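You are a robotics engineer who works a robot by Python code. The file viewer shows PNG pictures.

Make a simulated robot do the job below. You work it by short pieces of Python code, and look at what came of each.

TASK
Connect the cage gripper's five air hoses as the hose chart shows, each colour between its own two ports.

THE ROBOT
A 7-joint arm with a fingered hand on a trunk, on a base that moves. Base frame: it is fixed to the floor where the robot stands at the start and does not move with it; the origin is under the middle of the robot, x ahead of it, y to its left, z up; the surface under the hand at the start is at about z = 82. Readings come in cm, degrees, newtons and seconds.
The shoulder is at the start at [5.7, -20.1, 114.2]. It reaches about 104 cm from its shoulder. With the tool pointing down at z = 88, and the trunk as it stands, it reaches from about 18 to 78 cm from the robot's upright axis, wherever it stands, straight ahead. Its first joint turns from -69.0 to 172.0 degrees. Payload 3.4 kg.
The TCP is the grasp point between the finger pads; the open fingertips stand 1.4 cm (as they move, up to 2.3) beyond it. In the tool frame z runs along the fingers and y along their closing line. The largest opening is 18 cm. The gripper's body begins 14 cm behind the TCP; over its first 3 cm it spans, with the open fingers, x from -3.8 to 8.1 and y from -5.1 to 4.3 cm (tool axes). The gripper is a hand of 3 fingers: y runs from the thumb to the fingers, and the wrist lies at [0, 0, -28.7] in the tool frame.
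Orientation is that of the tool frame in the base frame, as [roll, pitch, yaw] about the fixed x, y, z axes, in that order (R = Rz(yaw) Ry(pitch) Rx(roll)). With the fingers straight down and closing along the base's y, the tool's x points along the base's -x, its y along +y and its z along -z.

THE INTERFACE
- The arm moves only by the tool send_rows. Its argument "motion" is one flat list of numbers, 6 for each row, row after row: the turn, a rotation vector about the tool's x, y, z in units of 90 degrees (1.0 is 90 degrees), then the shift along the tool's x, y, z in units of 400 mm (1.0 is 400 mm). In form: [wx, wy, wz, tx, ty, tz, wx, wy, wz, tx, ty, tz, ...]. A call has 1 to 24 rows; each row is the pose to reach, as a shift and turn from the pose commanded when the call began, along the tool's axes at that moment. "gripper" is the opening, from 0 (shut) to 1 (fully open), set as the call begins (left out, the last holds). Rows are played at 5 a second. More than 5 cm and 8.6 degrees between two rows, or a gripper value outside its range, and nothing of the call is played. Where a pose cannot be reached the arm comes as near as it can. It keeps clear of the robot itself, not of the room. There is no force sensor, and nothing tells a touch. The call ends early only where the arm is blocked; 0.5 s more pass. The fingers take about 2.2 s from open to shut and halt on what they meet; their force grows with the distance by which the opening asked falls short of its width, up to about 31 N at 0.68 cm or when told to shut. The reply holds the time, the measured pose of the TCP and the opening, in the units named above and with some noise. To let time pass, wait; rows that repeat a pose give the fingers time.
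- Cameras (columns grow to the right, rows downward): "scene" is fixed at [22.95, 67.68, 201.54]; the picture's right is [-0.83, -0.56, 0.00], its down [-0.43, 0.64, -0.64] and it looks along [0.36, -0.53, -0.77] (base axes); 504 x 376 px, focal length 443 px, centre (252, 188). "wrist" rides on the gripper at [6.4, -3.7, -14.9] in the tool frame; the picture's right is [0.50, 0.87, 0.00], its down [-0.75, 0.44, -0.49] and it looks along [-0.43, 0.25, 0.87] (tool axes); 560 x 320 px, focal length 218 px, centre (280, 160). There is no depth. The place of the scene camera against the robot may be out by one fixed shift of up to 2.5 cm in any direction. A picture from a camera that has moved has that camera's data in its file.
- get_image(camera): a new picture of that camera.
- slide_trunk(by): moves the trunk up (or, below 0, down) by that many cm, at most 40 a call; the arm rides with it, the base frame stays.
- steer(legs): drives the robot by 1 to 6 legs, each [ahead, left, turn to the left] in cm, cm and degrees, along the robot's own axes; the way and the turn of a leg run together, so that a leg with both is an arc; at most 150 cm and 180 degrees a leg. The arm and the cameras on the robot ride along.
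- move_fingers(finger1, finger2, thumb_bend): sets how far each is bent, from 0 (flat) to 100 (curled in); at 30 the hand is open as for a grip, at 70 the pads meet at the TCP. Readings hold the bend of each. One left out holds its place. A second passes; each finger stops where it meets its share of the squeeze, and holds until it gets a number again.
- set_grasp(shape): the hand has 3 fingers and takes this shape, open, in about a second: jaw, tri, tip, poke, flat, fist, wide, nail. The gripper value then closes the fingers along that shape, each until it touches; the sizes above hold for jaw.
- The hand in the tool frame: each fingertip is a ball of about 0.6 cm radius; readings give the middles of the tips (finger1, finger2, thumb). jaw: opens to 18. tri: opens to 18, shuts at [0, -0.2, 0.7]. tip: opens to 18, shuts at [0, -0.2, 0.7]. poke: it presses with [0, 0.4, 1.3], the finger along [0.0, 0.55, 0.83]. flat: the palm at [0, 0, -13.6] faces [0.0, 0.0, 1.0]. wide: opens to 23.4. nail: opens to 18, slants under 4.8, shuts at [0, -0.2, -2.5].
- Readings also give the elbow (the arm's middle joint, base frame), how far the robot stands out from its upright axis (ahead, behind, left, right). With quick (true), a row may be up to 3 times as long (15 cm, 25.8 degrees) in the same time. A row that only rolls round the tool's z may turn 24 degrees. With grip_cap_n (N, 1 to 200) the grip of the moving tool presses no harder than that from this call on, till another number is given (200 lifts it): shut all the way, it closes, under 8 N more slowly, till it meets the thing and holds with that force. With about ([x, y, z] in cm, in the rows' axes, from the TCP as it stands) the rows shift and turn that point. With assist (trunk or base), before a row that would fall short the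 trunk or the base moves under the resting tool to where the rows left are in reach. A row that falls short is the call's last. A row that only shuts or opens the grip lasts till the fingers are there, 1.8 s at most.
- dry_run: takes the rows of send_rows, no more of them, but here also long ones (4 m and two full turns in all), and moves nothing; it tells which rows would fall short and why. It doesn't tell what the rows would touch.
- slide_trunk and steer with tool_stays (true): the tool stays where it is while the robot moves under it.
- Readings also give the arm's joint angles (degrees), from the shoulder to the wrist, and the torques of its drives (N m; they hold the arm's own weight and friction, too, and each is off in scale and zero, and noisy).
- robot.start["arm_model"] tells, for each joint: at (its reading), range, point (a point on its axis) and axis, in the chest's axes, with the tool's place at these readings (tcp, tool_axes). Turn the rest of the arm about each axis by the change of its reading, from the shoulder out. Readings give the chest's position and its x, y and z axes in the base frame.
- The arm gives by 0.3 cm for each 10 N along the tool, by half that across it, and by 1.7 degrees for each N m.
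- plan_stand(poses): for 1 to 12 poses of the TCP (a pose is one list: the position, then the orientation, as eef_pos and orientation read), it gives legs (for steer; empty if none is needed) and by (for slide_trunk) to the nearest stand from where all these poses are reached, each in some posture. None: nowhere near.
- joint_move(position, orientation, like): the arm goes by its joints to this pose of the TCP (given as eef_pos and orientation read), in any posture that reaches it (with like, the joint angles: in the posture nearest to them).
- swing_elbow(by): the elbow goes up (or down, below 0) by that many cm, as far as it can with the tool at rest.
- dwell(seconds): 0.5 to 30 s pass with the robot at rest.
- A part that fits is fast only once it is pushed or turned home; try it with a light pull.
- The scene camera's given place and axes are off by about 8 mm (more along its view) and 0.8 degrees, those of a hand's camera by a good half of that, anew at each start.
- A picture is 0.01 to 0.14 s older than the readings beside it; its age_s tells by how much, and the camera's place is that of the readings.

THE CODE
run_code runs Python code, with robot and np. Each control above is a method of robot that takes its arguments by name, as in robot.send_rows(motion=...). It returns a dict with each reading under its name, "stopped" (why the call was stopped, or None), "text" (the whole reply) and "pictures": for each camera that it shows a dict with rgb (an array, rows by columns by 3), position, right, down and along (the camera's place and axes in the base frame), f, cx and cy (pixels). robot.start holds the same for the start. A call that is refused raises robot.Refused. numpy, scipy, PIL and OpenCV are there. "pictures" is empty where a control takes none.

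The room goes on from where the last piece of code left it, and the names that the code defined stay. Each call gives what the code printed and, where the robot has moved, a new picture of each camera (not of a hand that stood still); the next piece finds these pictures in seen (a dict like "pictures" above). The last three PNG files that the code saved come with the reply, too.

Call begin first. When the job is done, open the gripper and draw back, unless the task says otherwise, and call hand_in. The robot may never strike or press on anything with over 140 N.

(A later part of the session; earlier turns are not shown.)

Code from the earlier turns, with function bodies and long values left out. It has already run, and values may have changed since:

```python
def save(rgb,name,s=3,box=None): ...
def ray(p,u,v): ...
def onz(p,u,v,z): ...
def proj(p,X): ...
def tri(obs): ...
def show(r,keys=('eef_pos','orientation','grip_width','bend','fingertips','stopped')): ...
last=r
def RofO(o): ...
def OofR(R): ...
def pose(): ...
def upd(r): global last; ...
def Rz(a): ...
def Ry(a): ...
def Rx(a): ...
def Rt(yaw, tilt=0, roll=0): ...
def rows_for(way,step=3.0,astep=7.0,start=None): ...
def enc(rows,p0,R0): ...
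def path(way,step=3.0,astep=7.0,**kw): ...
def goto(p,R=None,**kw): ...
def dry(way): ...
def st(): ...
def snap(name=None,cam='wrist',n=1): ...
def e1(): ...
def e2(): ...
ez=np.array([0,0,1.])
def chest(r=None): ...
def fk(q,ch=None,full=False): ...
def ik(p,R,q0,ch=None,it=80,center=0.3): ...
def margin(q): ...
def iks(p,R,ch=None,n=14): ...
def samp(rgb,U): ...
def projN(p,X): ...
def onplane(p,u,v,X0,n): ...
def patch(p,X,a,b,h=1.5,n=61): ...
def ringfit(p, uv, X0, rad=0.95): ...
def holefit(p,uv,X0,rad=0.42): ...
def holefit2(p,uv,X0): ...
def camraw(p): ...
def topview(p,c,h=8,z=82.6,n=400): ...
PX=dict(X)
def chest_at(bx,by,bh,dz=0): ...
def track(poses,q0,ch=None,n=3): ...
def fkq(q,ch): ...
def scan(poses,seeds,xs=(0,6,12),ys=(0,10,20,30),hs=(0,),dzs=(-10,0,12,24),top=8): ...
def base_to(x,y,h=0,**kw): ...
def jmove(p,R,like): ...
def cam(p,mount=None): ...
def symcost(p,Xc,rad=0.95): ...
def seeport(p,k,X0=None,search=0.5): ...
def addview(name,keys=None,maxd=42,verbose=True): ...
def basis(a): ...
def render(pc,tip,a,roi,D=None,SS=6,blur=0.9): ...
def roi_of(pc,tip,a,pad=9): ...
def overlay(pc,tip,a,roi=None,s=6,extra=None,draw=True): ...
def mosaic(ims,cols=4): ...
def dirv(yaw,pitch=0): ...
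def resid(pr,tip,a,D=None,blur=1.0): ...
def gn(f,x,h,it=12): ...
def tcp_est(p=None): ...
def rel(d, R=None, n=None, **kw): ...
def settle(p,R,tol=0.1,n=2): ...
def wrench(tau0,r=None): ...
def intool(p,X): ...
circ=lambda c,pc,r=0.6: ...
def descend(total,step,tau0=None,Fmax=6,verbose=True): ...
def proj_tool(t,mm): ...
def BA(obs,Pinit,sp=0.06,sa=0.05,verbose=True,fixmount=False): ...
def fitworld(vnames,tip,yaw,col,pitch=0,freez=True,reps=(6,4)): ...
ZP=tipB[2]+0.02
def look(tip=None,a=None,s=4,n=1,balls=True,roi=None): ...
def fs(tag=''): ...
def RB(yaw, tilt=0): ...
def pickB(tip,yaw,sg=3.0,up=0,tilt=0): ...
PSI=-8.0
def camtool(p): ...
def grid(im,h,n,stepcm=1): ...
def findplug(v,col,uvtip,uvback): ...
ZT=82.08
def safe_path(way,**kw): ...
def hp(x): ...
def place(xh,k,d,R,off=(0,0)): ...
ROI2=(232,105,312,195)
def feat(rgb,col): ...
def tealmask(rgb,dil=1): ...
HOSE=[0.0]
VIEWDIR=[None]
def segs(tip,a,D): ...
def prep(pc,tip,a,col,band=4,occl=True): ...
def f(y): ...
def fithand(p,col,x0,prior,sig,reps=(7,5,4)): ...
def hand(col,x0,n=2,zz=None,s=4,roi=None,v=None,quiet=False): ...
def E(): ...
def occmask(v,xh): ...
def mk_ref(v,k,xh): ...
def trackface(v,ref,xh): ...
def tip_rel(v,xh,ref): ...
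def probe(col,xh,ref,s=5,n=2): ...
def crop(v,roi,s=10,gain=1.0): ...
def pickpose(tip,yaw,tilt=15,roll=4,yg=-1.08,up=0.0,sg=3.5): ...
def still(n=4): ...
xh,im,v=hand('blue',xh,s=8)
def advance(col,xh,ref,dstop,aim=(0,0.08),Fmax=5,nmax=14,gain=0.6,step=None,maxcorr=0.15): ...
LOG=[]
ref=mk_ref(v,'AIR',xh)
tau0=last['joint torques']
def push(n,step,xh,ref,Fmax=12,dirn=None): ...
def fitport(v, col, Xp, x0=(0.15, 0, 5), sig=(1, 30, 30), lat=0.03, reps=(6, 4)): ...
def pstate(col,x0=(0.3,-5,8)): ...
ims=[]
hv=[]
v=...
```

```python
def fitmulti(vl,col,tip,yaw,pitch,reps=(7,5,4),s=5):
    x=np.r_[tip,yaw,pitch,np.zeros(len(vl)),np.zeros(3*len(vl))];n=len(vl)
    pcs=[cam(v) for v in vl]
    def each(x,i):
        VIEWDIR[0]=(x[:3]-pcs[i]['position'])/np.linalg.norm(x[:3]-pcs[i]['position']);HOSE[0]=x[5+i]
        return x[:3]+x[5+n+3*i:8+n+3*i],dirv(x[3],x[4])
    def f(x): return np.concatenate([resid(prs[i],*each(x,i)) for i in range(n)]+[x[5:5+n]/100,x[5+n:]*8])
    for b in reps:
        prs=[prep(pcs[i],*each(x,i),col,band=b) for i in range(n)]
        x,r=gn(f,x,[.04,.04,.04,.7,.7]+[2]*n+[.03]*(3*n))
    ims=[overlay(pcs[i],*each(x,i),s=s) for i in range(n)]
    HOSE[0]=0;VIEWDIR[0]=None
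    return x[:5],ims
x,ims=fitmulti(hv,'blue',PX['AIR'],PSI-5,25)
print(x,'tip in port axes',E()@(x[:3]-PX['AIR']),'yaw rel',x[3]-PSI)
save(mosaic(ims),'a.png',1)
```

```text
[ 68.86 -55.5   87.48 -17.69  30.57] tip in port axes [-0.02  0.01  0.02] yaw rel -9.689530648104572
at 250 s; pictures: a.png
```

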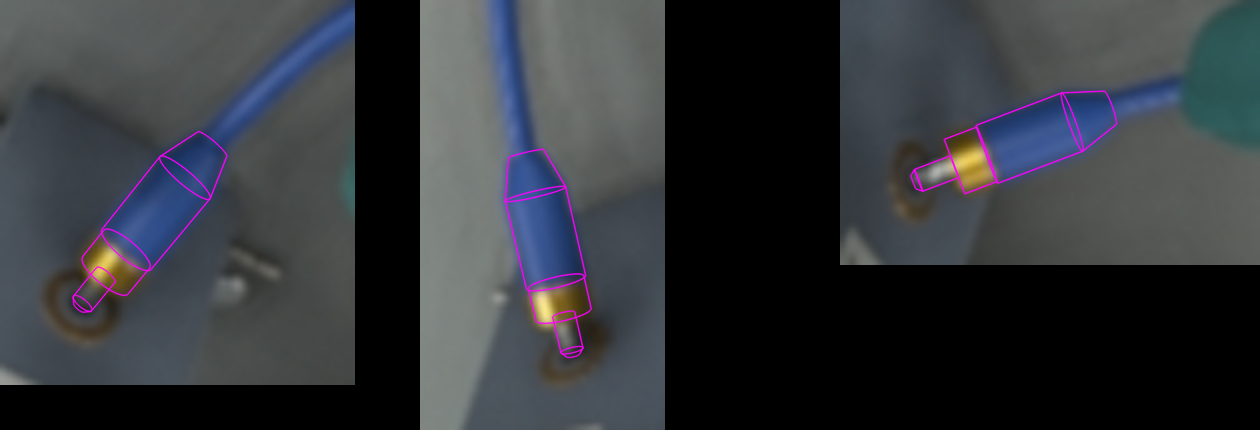

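```python
hang=x.copy()
def chuckpose(tip,yaw,pitch,R,s=2.9,yoff=0.0,up=0.0):
    a=dirv(yaw,pitch);n=dirv(yaw,pitch+90)
    return np.array(tip)-a*s+n*up-R@np.array([0,yoff,0.72]),R
R=Rt(hang[3],55)
p,R=chuckpose(hang[:3],hang[3],hang[4],R,yoff=-0.5,up=3.5)
way=[(p+[-2,0,3],Rt(0,45)),(p,R)]
print(dry(way+[chuckpose(hang[:3],hang[3],hang[4],R),chuckpose(PX['AIR']+e1(),PSI,0,Rt(PSI,55))]))
r=upd(robot.send_rows(motion=[0]*6,gripper=0.19));print(r['shape'],r['fingertips'])
safe_path(way,step=1.5);print(settle(p,R));st()
v=snap(n=2);pc=cam(v)
save(look(hang[:3],dirv(*hang[3:5]),s=6),'a.png',1)
```

```text
every row is in reach
fingertips at the last pose, as now bent (base frame): [[65.5, -53.1, 84.7], [69.2, -53.6, 90.1], [66.5, -59.4, 87.4]]
jaw [[2.0, 1.05, 0.69], [-2.03, 1.1, 0.64], [0.04, -2.26, 0.64]]
[-0.06  0.06  0.02]
pos [64.35, -53.55, 89.4] ori [179.7, 55.0, 162.1] w 3.45 q [81.9, 100.6, -105.4, 127.5, 9.1, -42.5, -1.1] base [8.25, 0.96, -0.1] trunk [-26.9, 27.3]
at 253 s; pictures: scene, wrist, a.png
```

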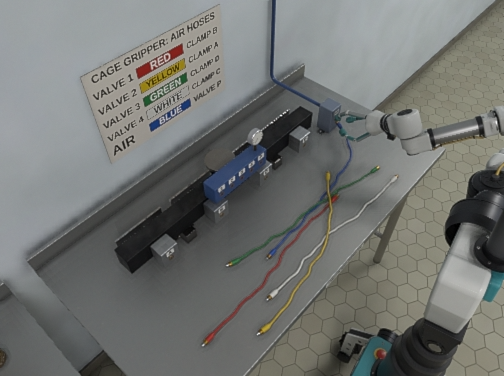

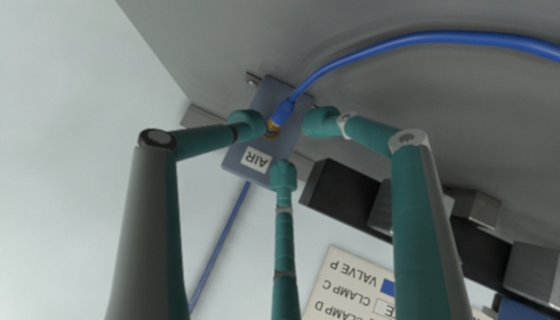

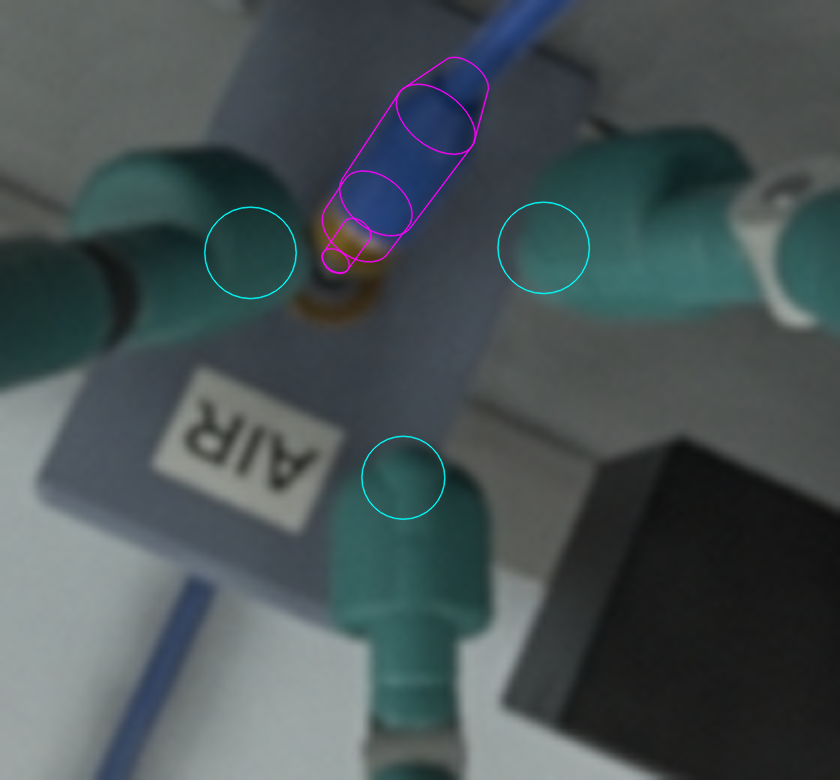

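```python
ims=[]
p,R=chuckpose(hang[:3],hang[3],hang[4],R,yoff=-0.5,up=1.6);goto(p,R,step=0.7);print(settle(p,R));ims.append(look(hang[:3],dirv(*hang[3:5])))
p,R=chuckpose(hang[:3],hang[3],hang[4],R,yoff=-0.35,up=0);goto(p,R,step=0.5);print(settle(p,R));ims.append(look(hang[:3],dirv(*hang[3:5])))
tau0=last['joint torques']
r=upd(robot.send_rows(motion=[0]*18,gripper=0.115,grip_cap_n=5));fs();ims.append(look(hang[:3],dirv(*hang[3:5])))
save(mosaic(ims),'a.png',1)
```

```text
[-0.02  0.    0.01]
[-0.06 -0.05  0.03]
 [65.94, -54.22, 86.36] [66.0, 66.0, 66.0] [[1.37, 0.69, 0.71], [-1.26, 0.85, 0.7], [0.06, -1.53, 0.69]] 1.92 F [ 0.35 -0.75 -0.85]
at 259 s; pictures: scene, wrist, a.png
```

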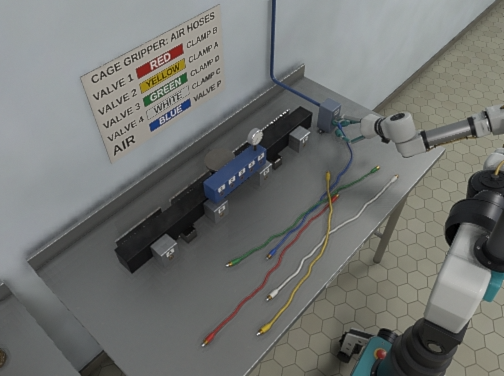

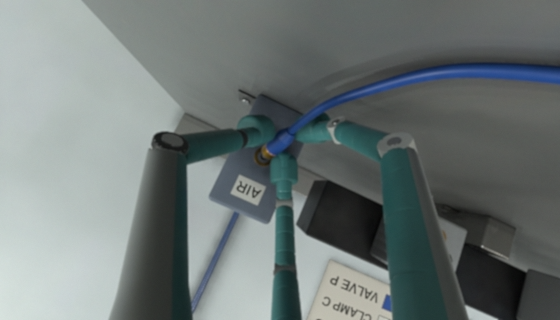

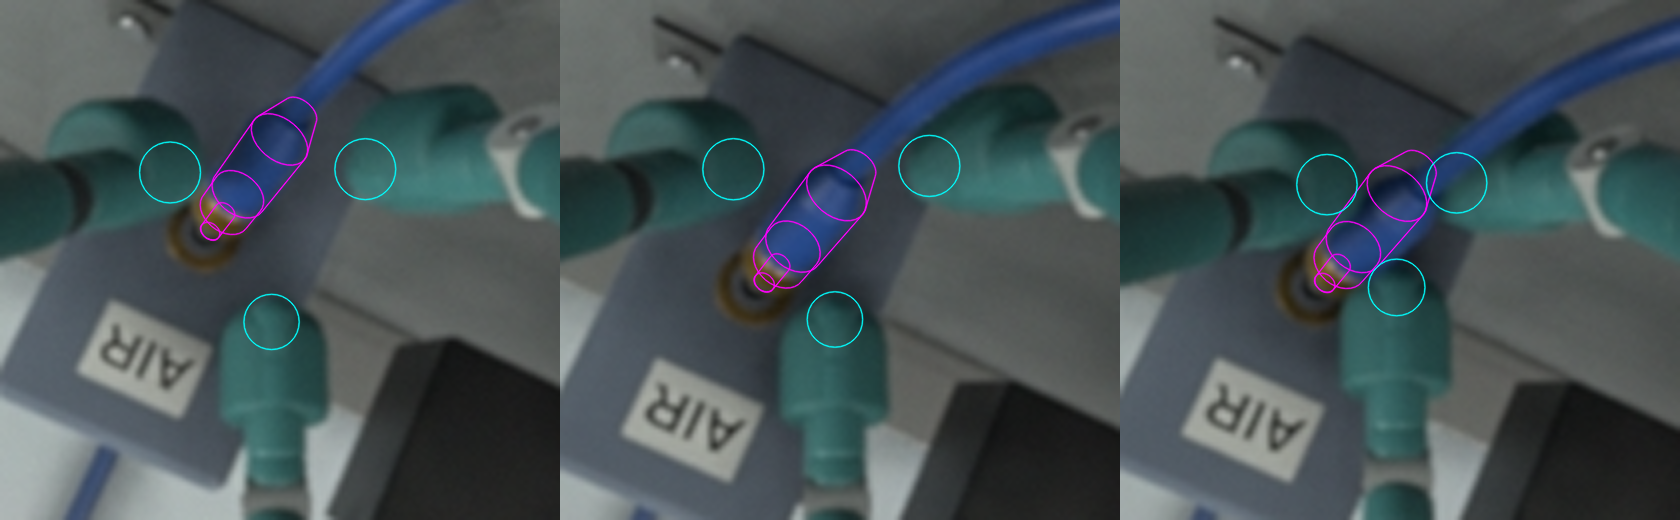

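```python
ims=[]
r=upd(robot.send_rows(motion=[0]*18,gripper=0.0,grip_cap_n=4));fs();ims.append(crop(snap(),ROI2,5,1.6))
for f_ in (0.25,0.5,0.75,1.0):
    yw=hang[3]+(PSI-hang[3])*f_
    p,R=chuckpose(PX['AIR'],yw,hang[4]*(1-f_),Rt(yw,55),yoff=-0.3+0.2*f_)
    pe,Re=tcp_est();rel(p-pe,R,step=0.25);fs();ims.append(crop(snap(),ROI2,5,1.6))
print(settle(p,R,tol=0.07));ims.append(crop(snap(),ROI2,5,1.6))
save(mosaic(ims,3),'a.png',1.2)
```

```text
[65.94, -54.2, 86.37] [67.0, 67.0, 66.0] [[1.23, 0.68, 0.67], [-1.11, 0.88, 0.62], [0.03, -1.41, 0.7]] 1.84 F [ 0.15 -0.61 -0.52]
 [65.97, -54.42, 86.66] [67.0, 67.0, 66.0] [[1.22, 0.58, 0.66], [-1.04, 0.73, 0.65], [0.03, -1.41, 0.7]] 1.78 F [-0.03  0.6  -1.77]
 [65.54, -54.45, 87.04] [67.0, 67.0, 66.0] [[1.08, 0.56, 0.66], [-1.03, 0.66, 0.83], [0.04, -1.3, 0.63]] 1.67 F [ 0.61  0.95 -0.69]
 [65.51, -54.75, 87.42] [67.0, 67.0, 66.0] [[1.08, 0.56, 0.66], [-1.03, 0.66, 0.83], [0.04, -1.3, 0.63]] 1.66 F [ 0.88  1.09 -1.04]
 [65.27, -54.97, 87.95] [68.0, 67.0, 67.0] [[0.96, 0.64, 0.72], [-1.0, 0.73, 0.69], [-0.01, -1.16, 0.7]] 1.5 F [ 4.34 -0.03 -2.17]
[ 0.08  0.04 -0.06]
at 265 s; pictures: scene, wrist, a.png
```

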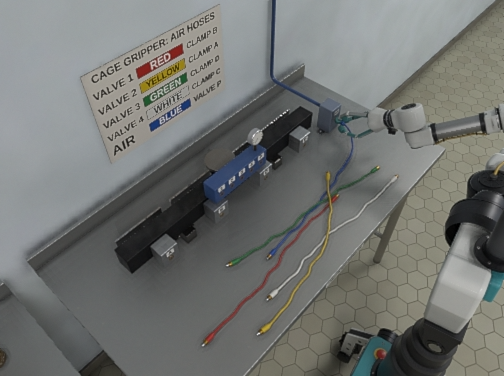

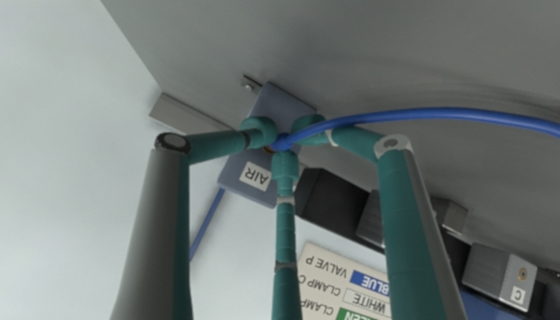

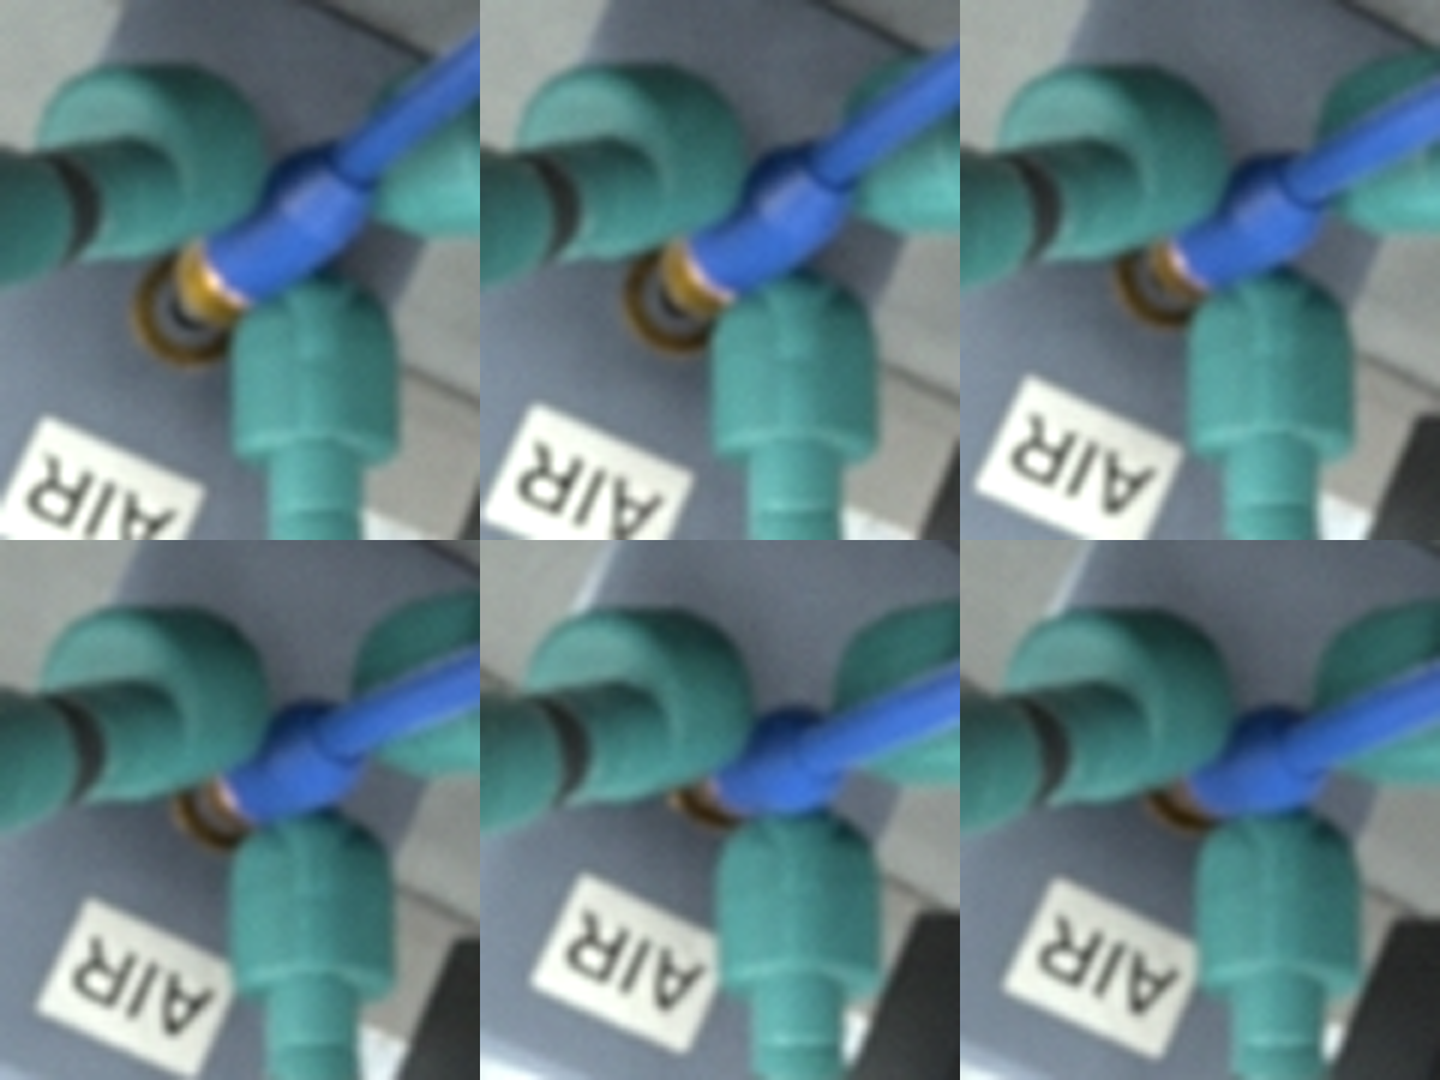

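```python
ims=[]
r=upd(robot.send_rows(motion=[0]*18,gripper=0.0,grip_cap_n=200));upd(robot.dwell(seconds=0.8));fs();ims.append(crop(snap(),ROI2,4,1.6))
def pushlog(n,step,k,Fmax=25,show=True):
    out=[];ims=[]
    for i in range(n):
        rel(step*e1());v=snap();pe,Re=tcp_est(v);F=E()@wrench(tau0);c=pe+Re@np.mean(last['fingertips'],0)
        print('tips centre',E()@(c-PX[k]),'F',F.round(1),'w',last['grip_width'],np.array(last['fingertips']).ravel());ims.append(crop(v,ROI2,4,1.6))
        if abs(F[0])>Fmax: break
    return ims
ims+=pushlog(9,0.15,'AIR',Fmax=20)
save(mosaic(ims,5),'a.png',1)
```

```text
[65.66, -54.79, 87.97] [69.0, 68.0, 67.0] [[0.65, 0.8, 0.63], [-0.87, 0.82, 0.64], [-0.02, -0.94, 0.48]] 1.54 F [2.33 1.13 2.09]
tips centre [-2.79  0.5   0.26] F [-0.6  1.2  3.6] w 1.54 [ 0.65  0.8   0.63 -0.87  0.82  0.64 -0.02 -0.94  0.48]
tips centre [-3.98 -0.23  0.6 ] F [ 1.7 -0.4 -2.1] w 0.04 [-1.61 -2.13 -0.99  2.78 -0.29 -1.09  0.01  1.42 -0.6 ]
tips centre [-3.94 -0.11  0.41] F [ 0.4  0.7 -0.5] w 0.0 [-2.2  -2.45 -0.86  4.07 -0.8  -1.38  0.01  2.23 -0.67]
tips centre [-3.96 -0.21  0.47] F [ 0.8  0.5 -0.7] w 0.0 [-2.2  -2.45 -0.86  4.07 -0.92 -1.42  0.01  2.23 -0.67]
tips centre [-3.73 -0.26  0.49] F [ 0.7  0.6 -0.3] w 0.0 [-2.2  -2.45 -0.86  4.07 -0.92 -1.42  0.01  2.23 -0.67]
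tips centre [-3.52 -0.19  0.44] F [ 1.2  0.6 -0.9] w 0.0 [-2.2  -2.45 -0.86  4.07 -0.92 -1.42  0.01  2.23 -0.67]
tips centre [-3.45 -0.26  0.42] F [ 0.8  0.7 -0.6] w 0.0 [-2.2  -2.45 -0.86  4.07 -0.92 -1.42  0.01  2.23 -0.67]
tips centre [-3.22 -0.14  0.48] F [-0.1  0.7 -0.5] w 0.0 [-2.2  -2.45 -0.86  4.07 -0.92 -1.42  0.01  2.23 -0.67]
tips centre [-3.2  -0.15  0.5 ] F [-0.2  0.8 -0.3] w 0.0 [-2.2  -2.45 -0.86  4.07 -0.92 -1.42  0.01  2.23 -0.67]
at 274 s; pictures: scene, wrist, a.png
```

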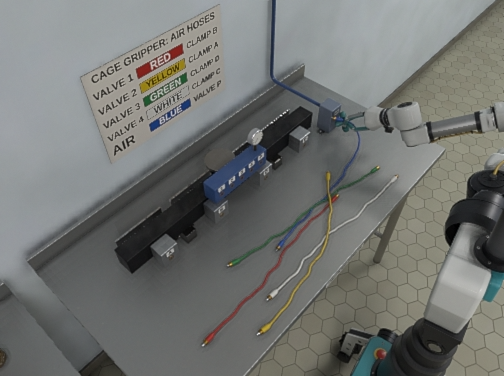

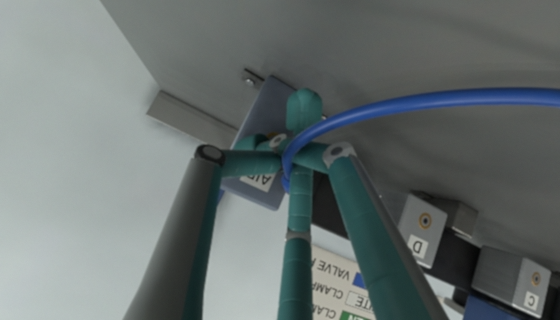

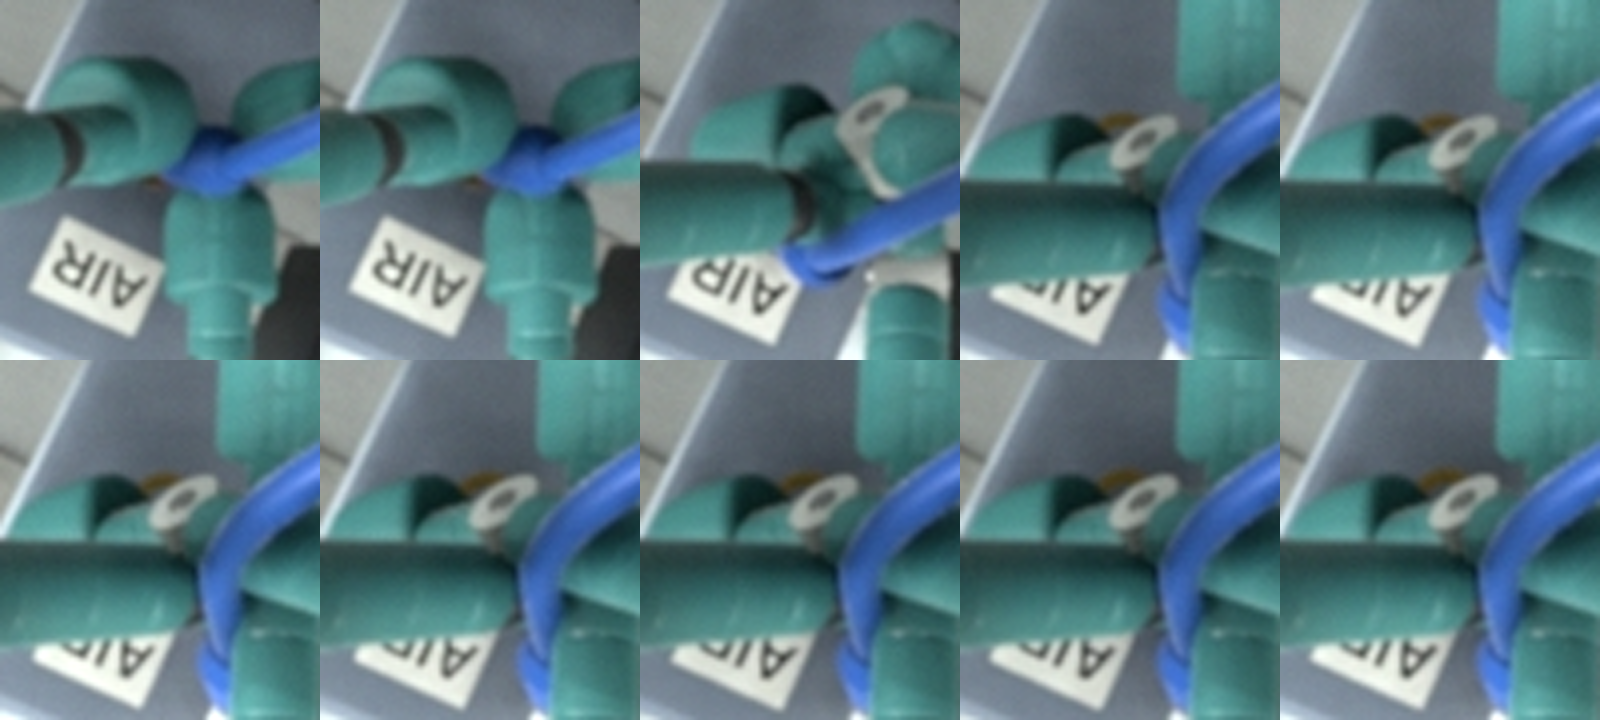

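```python
rel(E().T@np.array([-7,0,-1.0]),step=1);fs()
v=snap(n=2);sc=snap(cam='scene',n=3)
save(mosaic([crop(v,(200,60,380,260),4,1.3),crop(sc,(315,85,405,185),8,1.3)]),'a.png',1)
```

```text
[60.04, -54.06, 86.84] [82.0, 84.0, 79.0] [[-2.2, -2.45, -0.86], [4.07, -0.92, -1.42], [0.01, 2.23, -0.67]] 0.0 F [ 2.29 -0.42  2.42]
at 279 s; pictures: scene, wrist, a.png
```

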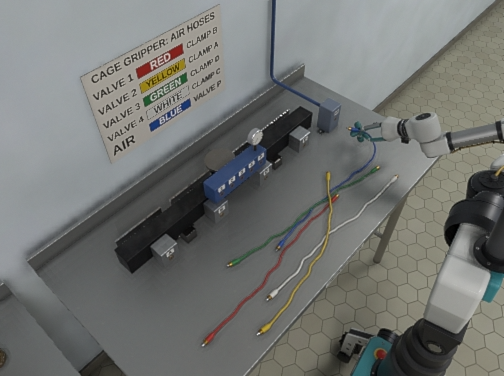

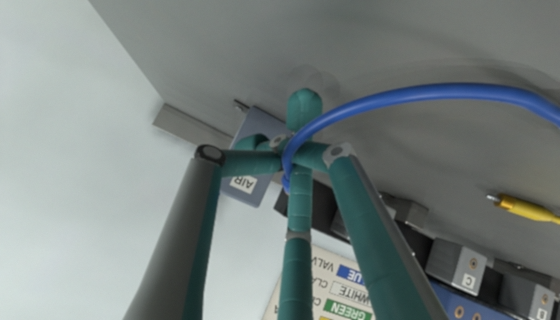

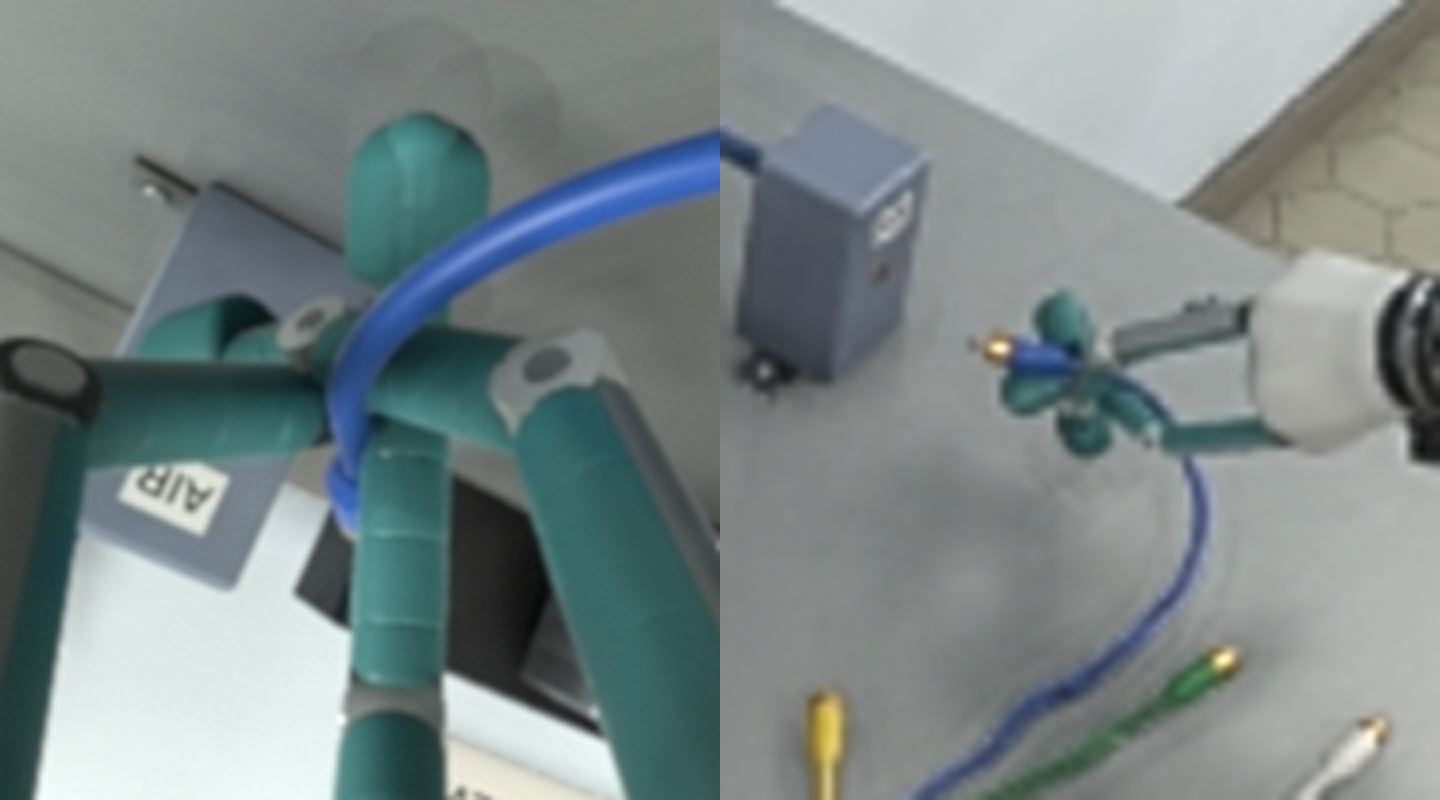

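```python
rel([0,0,-0.8],step=0.5)
r=upd(robot.send_rows(motion=[0]*18,gripper=0.08,grip_cap_n=10));upd(robot.dwell(seconds=0.5));fs()
ims=[crop(snap(),(200,60,380,260),3,1.3)]
r=upd(robot.send_rows(motion=[0]*18,gripper=0.22));upd(robot.dwell(seconds=0.5));fs()
ims.append(crop(snap(),(200,60,380,260),3,1.3))
save(mosaic(ims),'a.png',1)
```

```text
[60.07, -54.14, 85.97] [67.0, 67.0, 67.0] [[1.19, 0.67, 0.7], [-1.14, 0.74, 0.69], [0.07, -1.4, 0.78]] 1.52 F [ 1.76 -1.55  2.61]
 [60.08, -54.14, 85.97] [61.0, 61.0, 62.0] [[2.31, 1.29, 0.7], [-2.26, 1.29, 0.72], [-0.03, -2.56, 0.78]] 3.91 F [ 1.38 -1.41  2.73]
at 283 s; pictures: scene, wrist, a.png
```

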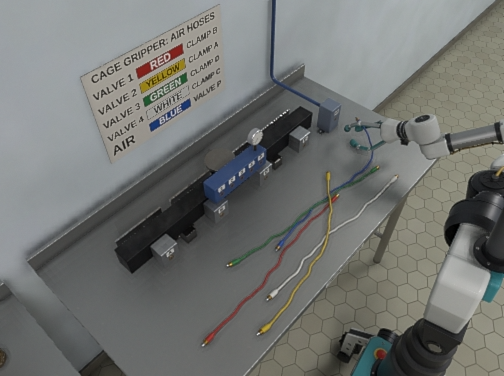

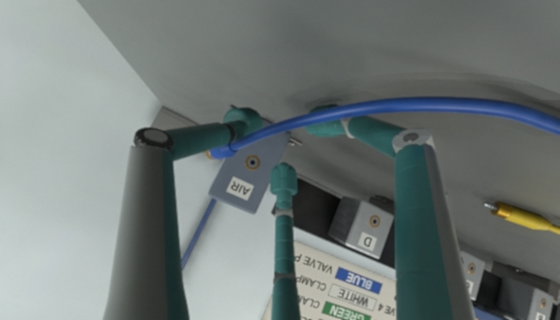

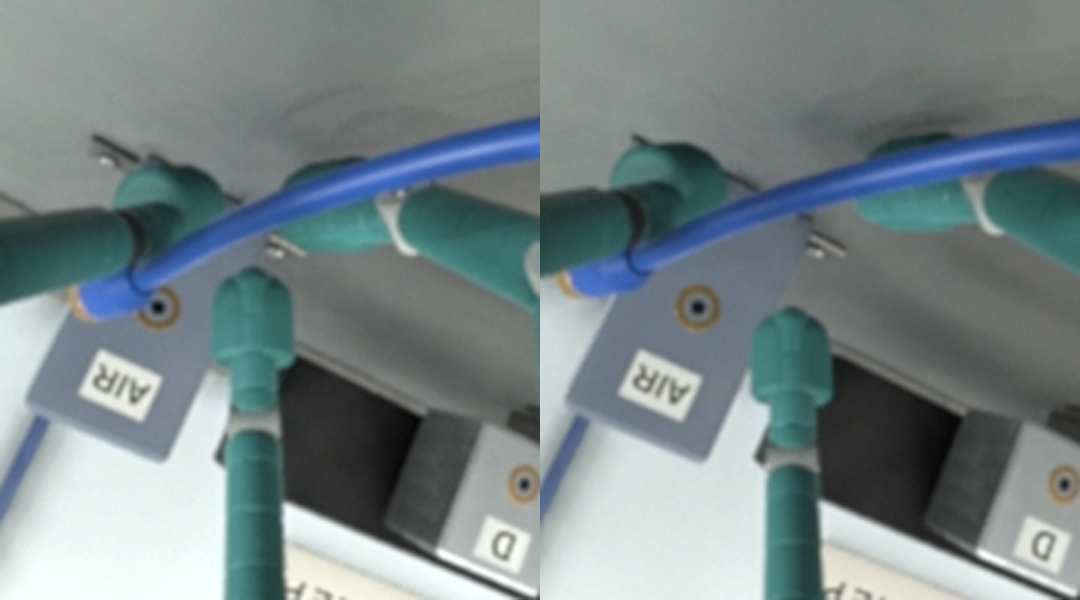

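```python
p0,R0=pose()
safe_path([(p0+[0,0,-0.3],Rt(PSI,20,8))],step=1,astep=4);ims=[snap()['rgb'].astype(np.uint8)]
r=upd(robot.send_rows(motion=[0]*12,gripper=0.35));ims.append(snap()['rgb'].astype(np.uint8))
rel([-1,-3,0],step=1);ims.append(snap()['rgb'].astype(np.uint8))
save(mosaic(ims,3),'a.png',1)
```

```text
at 288 s; pictures: scene, wrist, a.png
```

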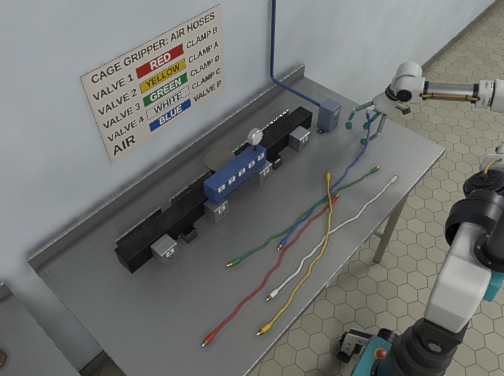

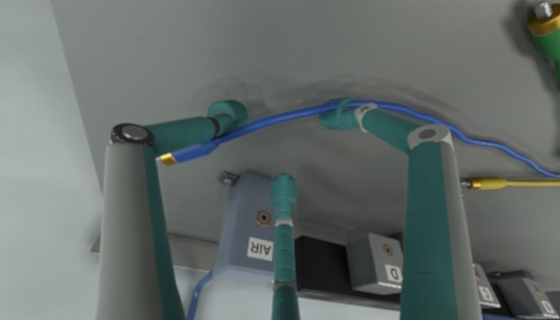

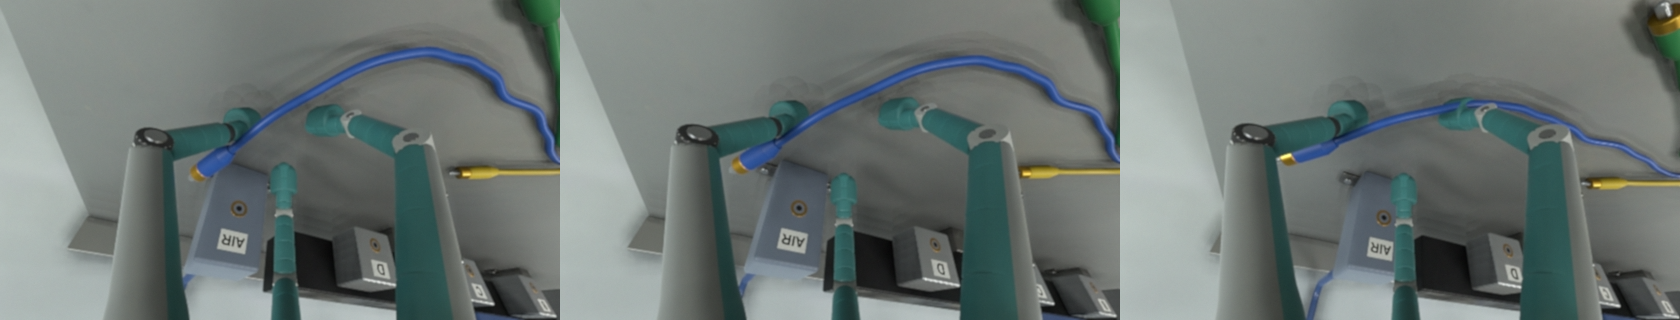

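```python
p0,R0=pose()
safe_path([(p0+[0,1,-0.3],Rt(PSI,0,-20))],step=1,astep=4);ims=[snap()['rgb'].astype(np.uint8)]
safe_path([(p0+[0,1,-0.3],Rt(PSI,0,-38))],step=1,astep=4);ims.append(snap()['rgb'].astype(np.uint8))
save(mosaic(ims,3),'a.png',1.4)
```

```text
at 293 s; pictures: scene, wrist, a.png
```

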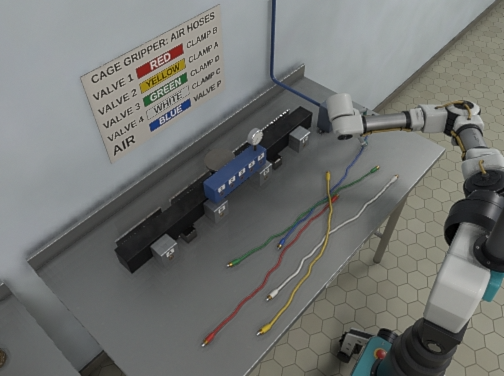

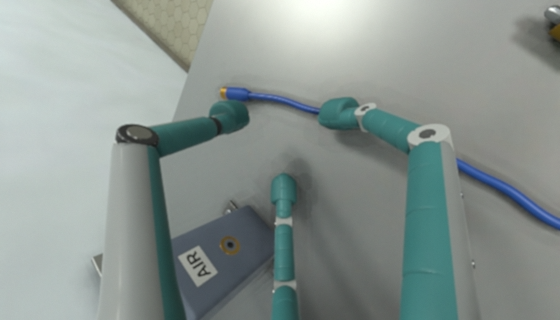

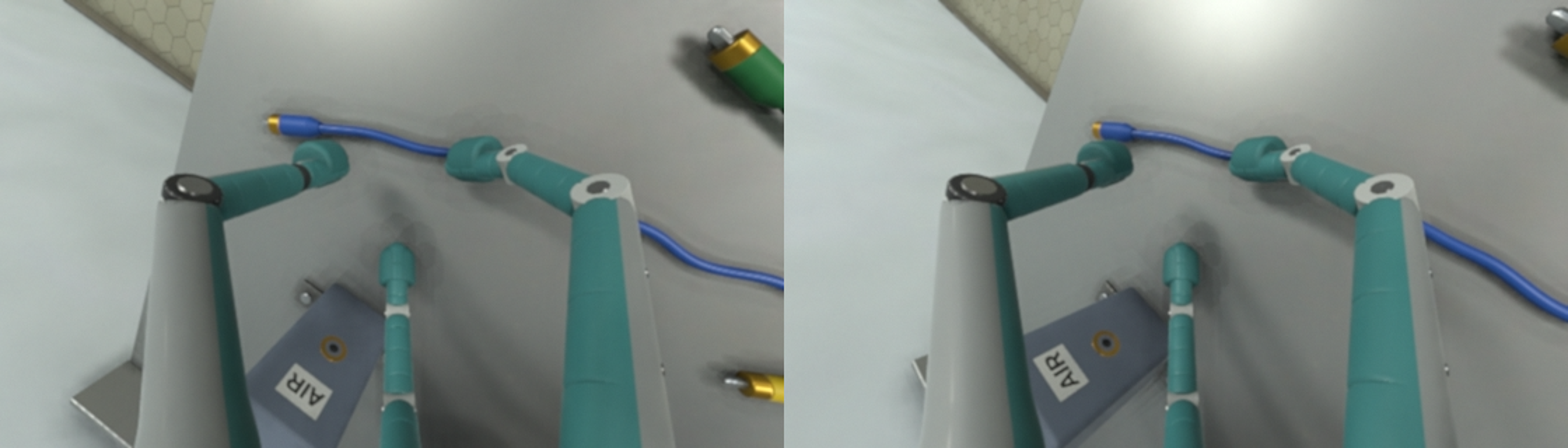

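```python
def pickpose(tip,yaw,tilt=13,roll=3,yg=-1.08,up=0.0,sg=3.25):
    R=Rt(yaw,tilt,roll);G=np.array(tip)-dirv(yaw)*sg
    p=G-R@np.array([0,yg,0.85])
    low=min((p+R@np.array(t))[2] for t in ([0.62,0.3,0.74],[0,-2.6,0.72]))-0.6
    p[2]+=ZT+0.1-low+up
    return p,R
def pick(col,tip,yaw,tilt=13,sg=3.25,thumb=66.3,via=None,high=6):
    global tau0
    upd(robot.move_fingers(finger1=70,finger2=70,thumb_bend=60))
    p,R=pickpose(tip,yaw,tilt,sg=sg,up=2.2)
    safe_path((via or [])+[(p+[0,0,high],R),(p,R)],step=2);settle(p,R,tol=0.15,n=1)
    v2=snap(n=2);x,s=fitworld([v2],tip,yaw,col,freez=False);print('refit',x,'res %.3f'%s,'moved',x[:3]-tip)
    ims=[overlay(cam(v2),x[:3],dirv(x[3]),ROI2,s=4)]
    if np.linalg.norm(x[:3]-tip)>0.9 or abs(x[3]-yaw)>12:
        save(mosaic(ims),'a.png',1.5);raise RuntimeError('plug not where expected')
    tip=x[:3].copy();yaw=x[3]
    p,R=pickpose(tip,yaw,tilt,sg=sg,up=1.1);settle(p,R,tol=0.08)
    rel([0,0,-0.55]);tau0=last['joint torques'];z0=np.array(last['fingertips'])
    for i in range(10):
        rel([0,0,-0.1]);F=wrench(tau0)
        if F[2]>4 : break
    v=snap();print('touch z',round(tcp_est(v)[0][2],2),'nominal',round(p[2]-1.1,2),'F',F.round(1),'plug in tool',intool(v,tip-dirv(yaw)*sg))
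    ims.append(crop(v,ROI2,4))
    upd(robot.move_fingers(thumb_bend=thumb));upd(robot.dwell(seconds=0.5));fs();ims.append(crop(snap(),ROI2,4))
    rel([0,0,0.9],step=0.3);rel([0,0,1.5],step=0.5);fs()
    xh,im,v=hand(col,[-0.6,1.2,sg-0.1,0,tilt],zz=1.25);ims+=[im,crop(v,ROI2,4)];print('still',still(3))
    save(mosaic(ims,5),'a.png',1.1)
    return xh
v=snap(n=2);tipB,yawB,im=findplug(v,'blue',(217,92),(250,96))
p0,R0=pose()
safe_path([(p0+[0,0,4],R0),(p0+[0,0,7],Rt(-30,5,0))],step=2)
xh=pick('blue',tipB,yawB)
```

```text
plug [ 59.19 -67.2   82.69 -70.92   0.06] res 0.050
refit [ 59.27 -67.4   82.7  -70.22   0.48] res 0.054 moved [ 0.08 -0.2   0.  ]
touch z 83.66 nominal 83.62 F [-2.6  0.4  7.1] plug in tool [ 0.04 -0.89  0.94]
 [58.82, -63.92, 83.57] [70.0, 70.0, 62.0] [[0.57, 0.27, 0.69], [-0.69, 0.43, 0.79], [-0.04, -2.62, 0.83]] 1.5 F [-4.42 -0.18  7.92]
 [59.15, -63.77, 85.61] [70.0, 70.0, 64.0] [[0.57, 0.27, 0.69], [-0.69, 0.43, 0.79], [0.07, -2.16, 0.78]] 1.06 F [ 0.7  -1.16 -1.95]
hand [  0.08   1.25   5.36 -44.91 -18.84  22.63] res 0.137 | world tip [ 56.68 -68.32  86.19] yaw -120.5 pitch 19.9
still [0.004, 0.004]
at 311 s; pictures: scene, wrist, a.png
```

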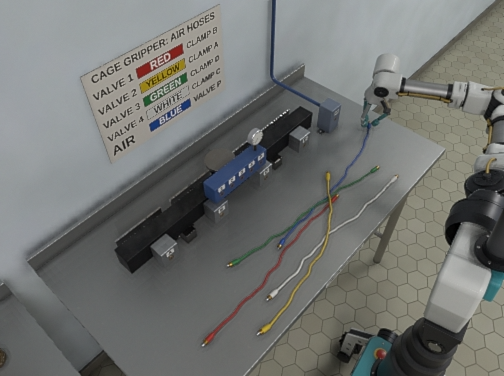

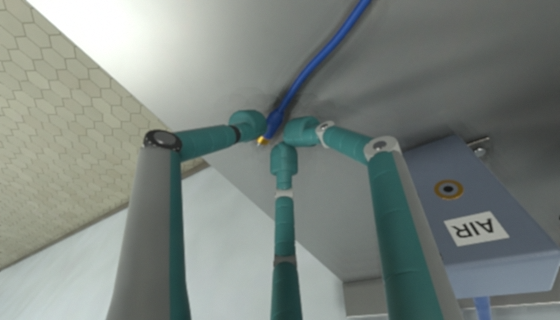

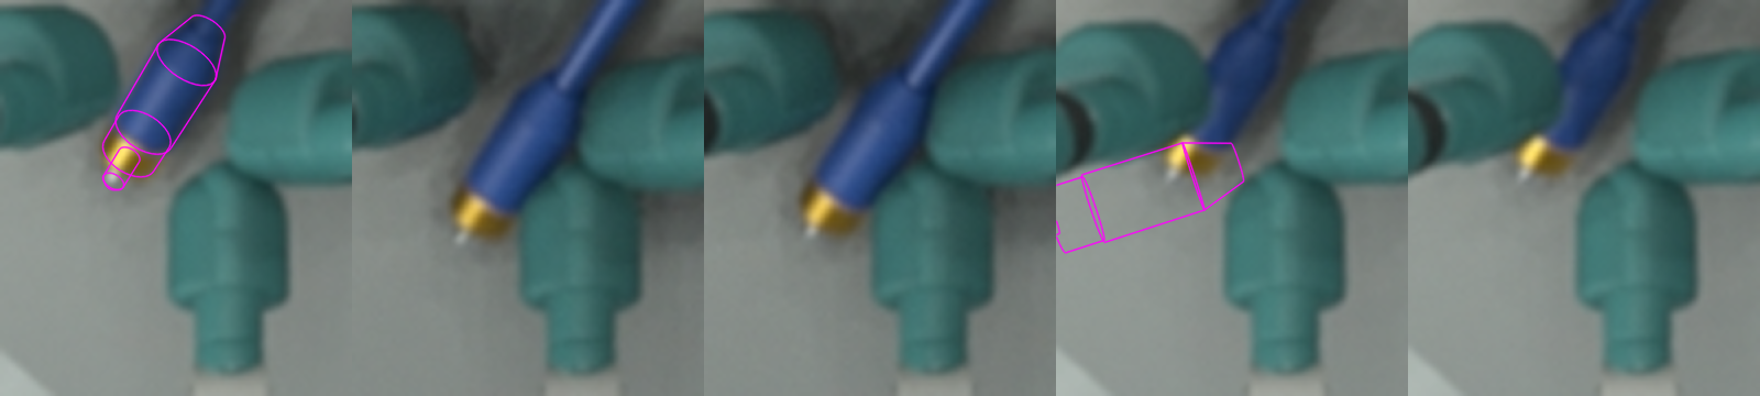

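```python
def pick(col,tip,yaw,tilt=13,sg=3.25,thumb=66.5,via=None,high=6,roll=1.0):
    global tau0
    upd(robot.move_fingers(finger1=70,finger2=70,thumb_bend=60))
    p,R=pickpose(tip,yaw,tilt,roll,sg=sg,up=2.2)
    safe_path((via or [])+[(p+[0,0,high],R),(p,R)],step=2);settle(p,R,tol=0.15,n=1)
    v2=snap(n=2);x,s=fitworld([v2],tip,yaw,col,freez=False);print('refit',x,'res %.3f'%s,'moved',x[:3]-tip)
    ims=[overlay(cam(v2),x[:3],dirv(x[3]),ROI2,s=4)]
    if np.linalg.norm(x[:3]-tip)>0.9 or abs(x[3]-yaw)>12:
        save(mosaic(ims),'a.png',1.5);raise RuntimeError('plug not where expected')
    tip=x[:3].copy();yaw=x[3]
    p,R=pickpose(tip,yaw,tilt,roll,sg=sg,up=1.1);settle(p,R,tol=0.08)
    rel([0,0,-0.55]);tau0=last['joint torques']
    for i in range(12):
        rel([0,0,-0.08]);F=wrench(tau0)
        if F[2]>3.2 : break
    v=snap();print('touch z',round(tcp_est(v)[0][2],2),'nominal',round(p[2]-1.1,2),'F',F.round(1),'plug in tool',intool(v,tip-dirv(yaw)*sg))
    ims.append(crop(v,ROI2,4))
    for i in range(3):
        upd(robot.move_fingers(thumb_bend=thumb));upd(robot.dwell(seconds=0.5));fs()
        if last['fingertips'][2][1]>-2.15: break
        rel([0,0,0.1])
    ims.append(crop(snap(),ROI2,4))
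    rel([0,0,0.6],step=0.3);upd(robot.move_fingers(thumb_bend=thumb));rel([0,0,1.8],step=0.5);fs()
    xh,im,v=hand(col,[-0.6,1.2,sg-0.1,0,tilt],zz=1.25);ims+=[im,crop(v,ROI2,4)];print('still',still(3))
    save(mosaic(ims,5),'a.png',1.1)
    return xh
v=snap(n=2);x,s=fitworld([v],[59.27,-67.4,ZP],-70,'blue',freez=False);print(x)
xh=pick('blue',x[:3],x[3],high=0.5)
```

```text
[ 59.17 -67.32  82.69 -69.83   0.41]
refit [ 59.3  -67.36  82.7  -69.72   0.46] res 0.053 moved [ 0.13 -0.04  0.  ]
touch z 83.55 nominal 83.64 F [-1.1  1.4  3.6] plug in tool [-0.01 -1.16  0.85]
 [59.22, -63.7, 83.57] [70.0, 70.0, 65.0] [[0.57, 0.34, 0.81], [-0.69, 0.43, 0.79], [-0.03, -2.24, 0.89]] 1.09 F [-2.09  0.25  4.04]
 [59.29, -63.66, 83.59] [70.0, 70.0, 66.0] [[0.59, 0.53, 0.67], [-0.71, 0.36, 0.75], [0.03, -1.69, 0.87]] 0.76 F [1.34 1.38 0.35]
 [59.23, -63.68, 85.77] [70.0, 70.0, 66.0] [[0.54, 0.42, 0.77], [-0.56, 0.32, 0.71], [-0.02, -1.77, 0.87]] 0.79 F [-1.22  0.39 -0.55]
hand [-0.49  1.25  3.47 -5.59  7.3   6.54] res 0.078 | world tip [ 59.67 -67.49  84.94] yaw -75.3 pitch 5.3
still [0.004, 0.004]
at 327 s; pictures: scene, wrist, a.png
```

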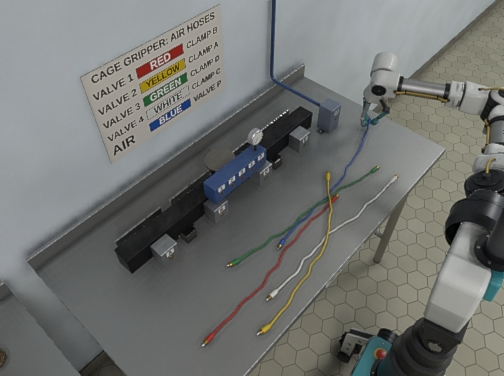

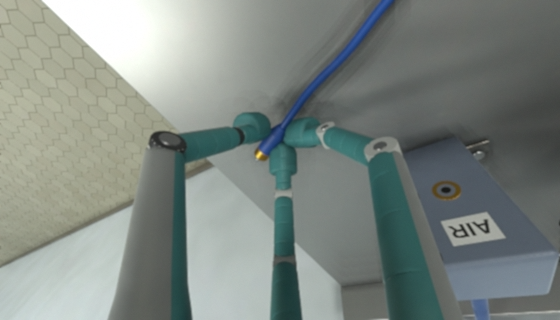

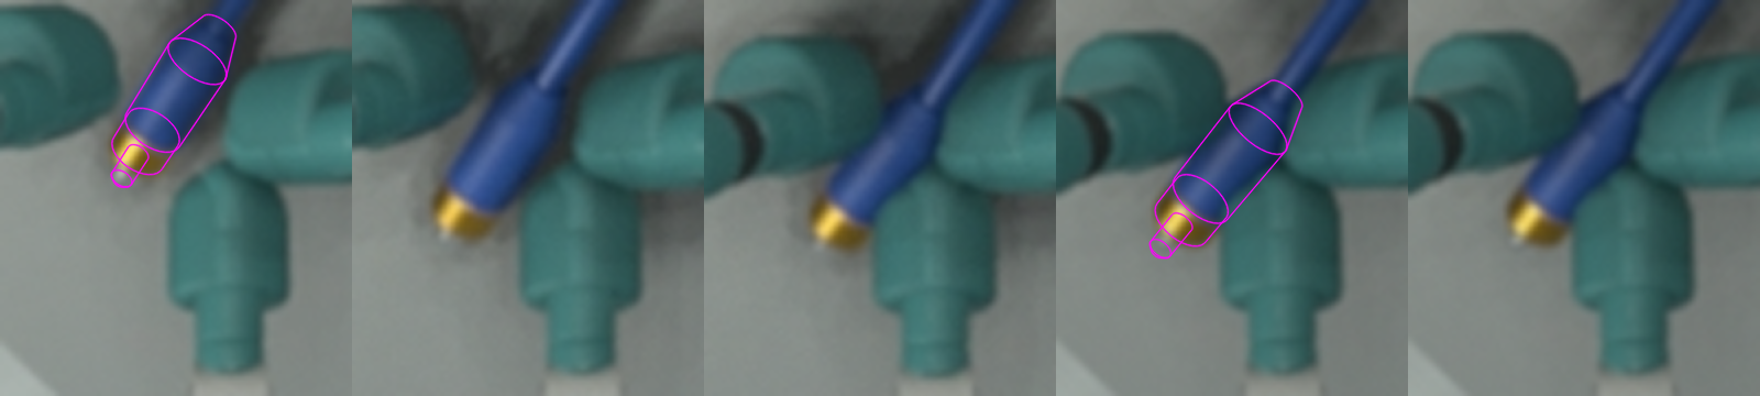

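```python
ZZ=1.05
xh,im,v=hand('blue',xh)
p,R=place(xh,'AIR',2.5,Rt(PSI+7,12,0));p0,R0=pose()
safe_path([(p0+[0,0,2],R0),((p0+p)/2+[-0.5,0,1.0],Rt(-40,13,0)),(p,R)],step=1,astep=4);fs()
xh,im,v=hand('blue',xh,s=7)
LOG=[];ref=mk_ref(v,'AIR',xh)
rel(0.5*e1());tau0=last['joint torques']
ims=advance('blue',xh,ref,0.35,aim=(0,0.15),nmax=16,Fmax=4)
save(mosaic([im[100:520,:420]]+ims[-7:]),'a.png',1)
```

```text
hand [-0.53  1.05  3.37 -5.75  7.55  7.93] res 0.077 | world tip [ 59.58 -67.37  85.11] yaw -75.5 pitch 5.0
 [63.07, -54.44, 88.31] [70.0, 70.0, 66.0] [[0.54, 0.42, 0.77], [-0.56, 0.32, 0.71], [-0.02, -1.77, 0.87]] 0.79 F [-2.13 -0.09 -0.65]
hand [-0.52  1.05  3.37 -5.9   7.56  6.32] res 0.064 | world tip [ 66.57 -55.33  87.57] yaw -7.0 pitch 4.6
tip [-1.95 -0.07  0.25] q 0.19 F [0. 0. 0.] [ 0.54  0.42  0.77 -0.56  0.32  0.71 -0.02 -1.77  0.87]
tip [-1.44  0.01  0.12] q 0.31 F [ 0.7 -0.1  0.1] [ 0.54  0.42  0.77 -0.56  0.32  0.71 -0.02 -1.77  0.87]
tip [-1.21 -0.01  0.19] q 0.37 F [-1.2 -0.1  1.5] [ 0.54  0.42  0.77 -0.56  0.32  0.71 -0.02 -1.77  0.87]
tip [-0.73 -0.    0.14] q 0.48 F [-0.9 -0.6 -0.2] [ 0.54  0.42  0.77 -0.56  0.32  0.71 -0.02 -1.77  0.87]
tip [-0.51  0.04  0.12] q 0.51 F [-1.2 -0.3  0.9] [ 0.54  0.42  0.77 -0.56  0.32  0.71 -0.02 -1.77  0.87]
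tip [-0.43 -0.02  0.21] q 0.55 F [-0.1 -0.4 -0.3] [ 0.54  0.42  0.77 -0.56  0.32  0.71 -0.02 -1.77  0.87]
tip [-0.05 -0.02  0.07] q 0.57 F [ 0.3 -1.  -1. ] [ 0.54  0.42  0.77 -0.56  0.32  0.71 -0.02 -1.77  0.87]
tip [-0.01 -0.1   0.17] q 0.58 F [-2.4 -0.7 -0.9] [ 0.54  0.42  0.77 -0.56  0.32  0.71 -0.02 -1.77  0.87]
tip [ 0.29  0.05 -0.04] q 0.59 F [-4.  -1.1  0.6] [ 0.54  0.42  0.77 -0.56  0.32  0.71 -0.02 -1.77  0.87]
tip [0.33 0.02 0.09] q 0.58 F [-4.9 -1.6 -1.3] [ 0.54  0.42  0.77 -0.53  0.35  0.65 -0.02 -1.77  0.87]
at 338 s; pictures: scene, wrist, a.png
```

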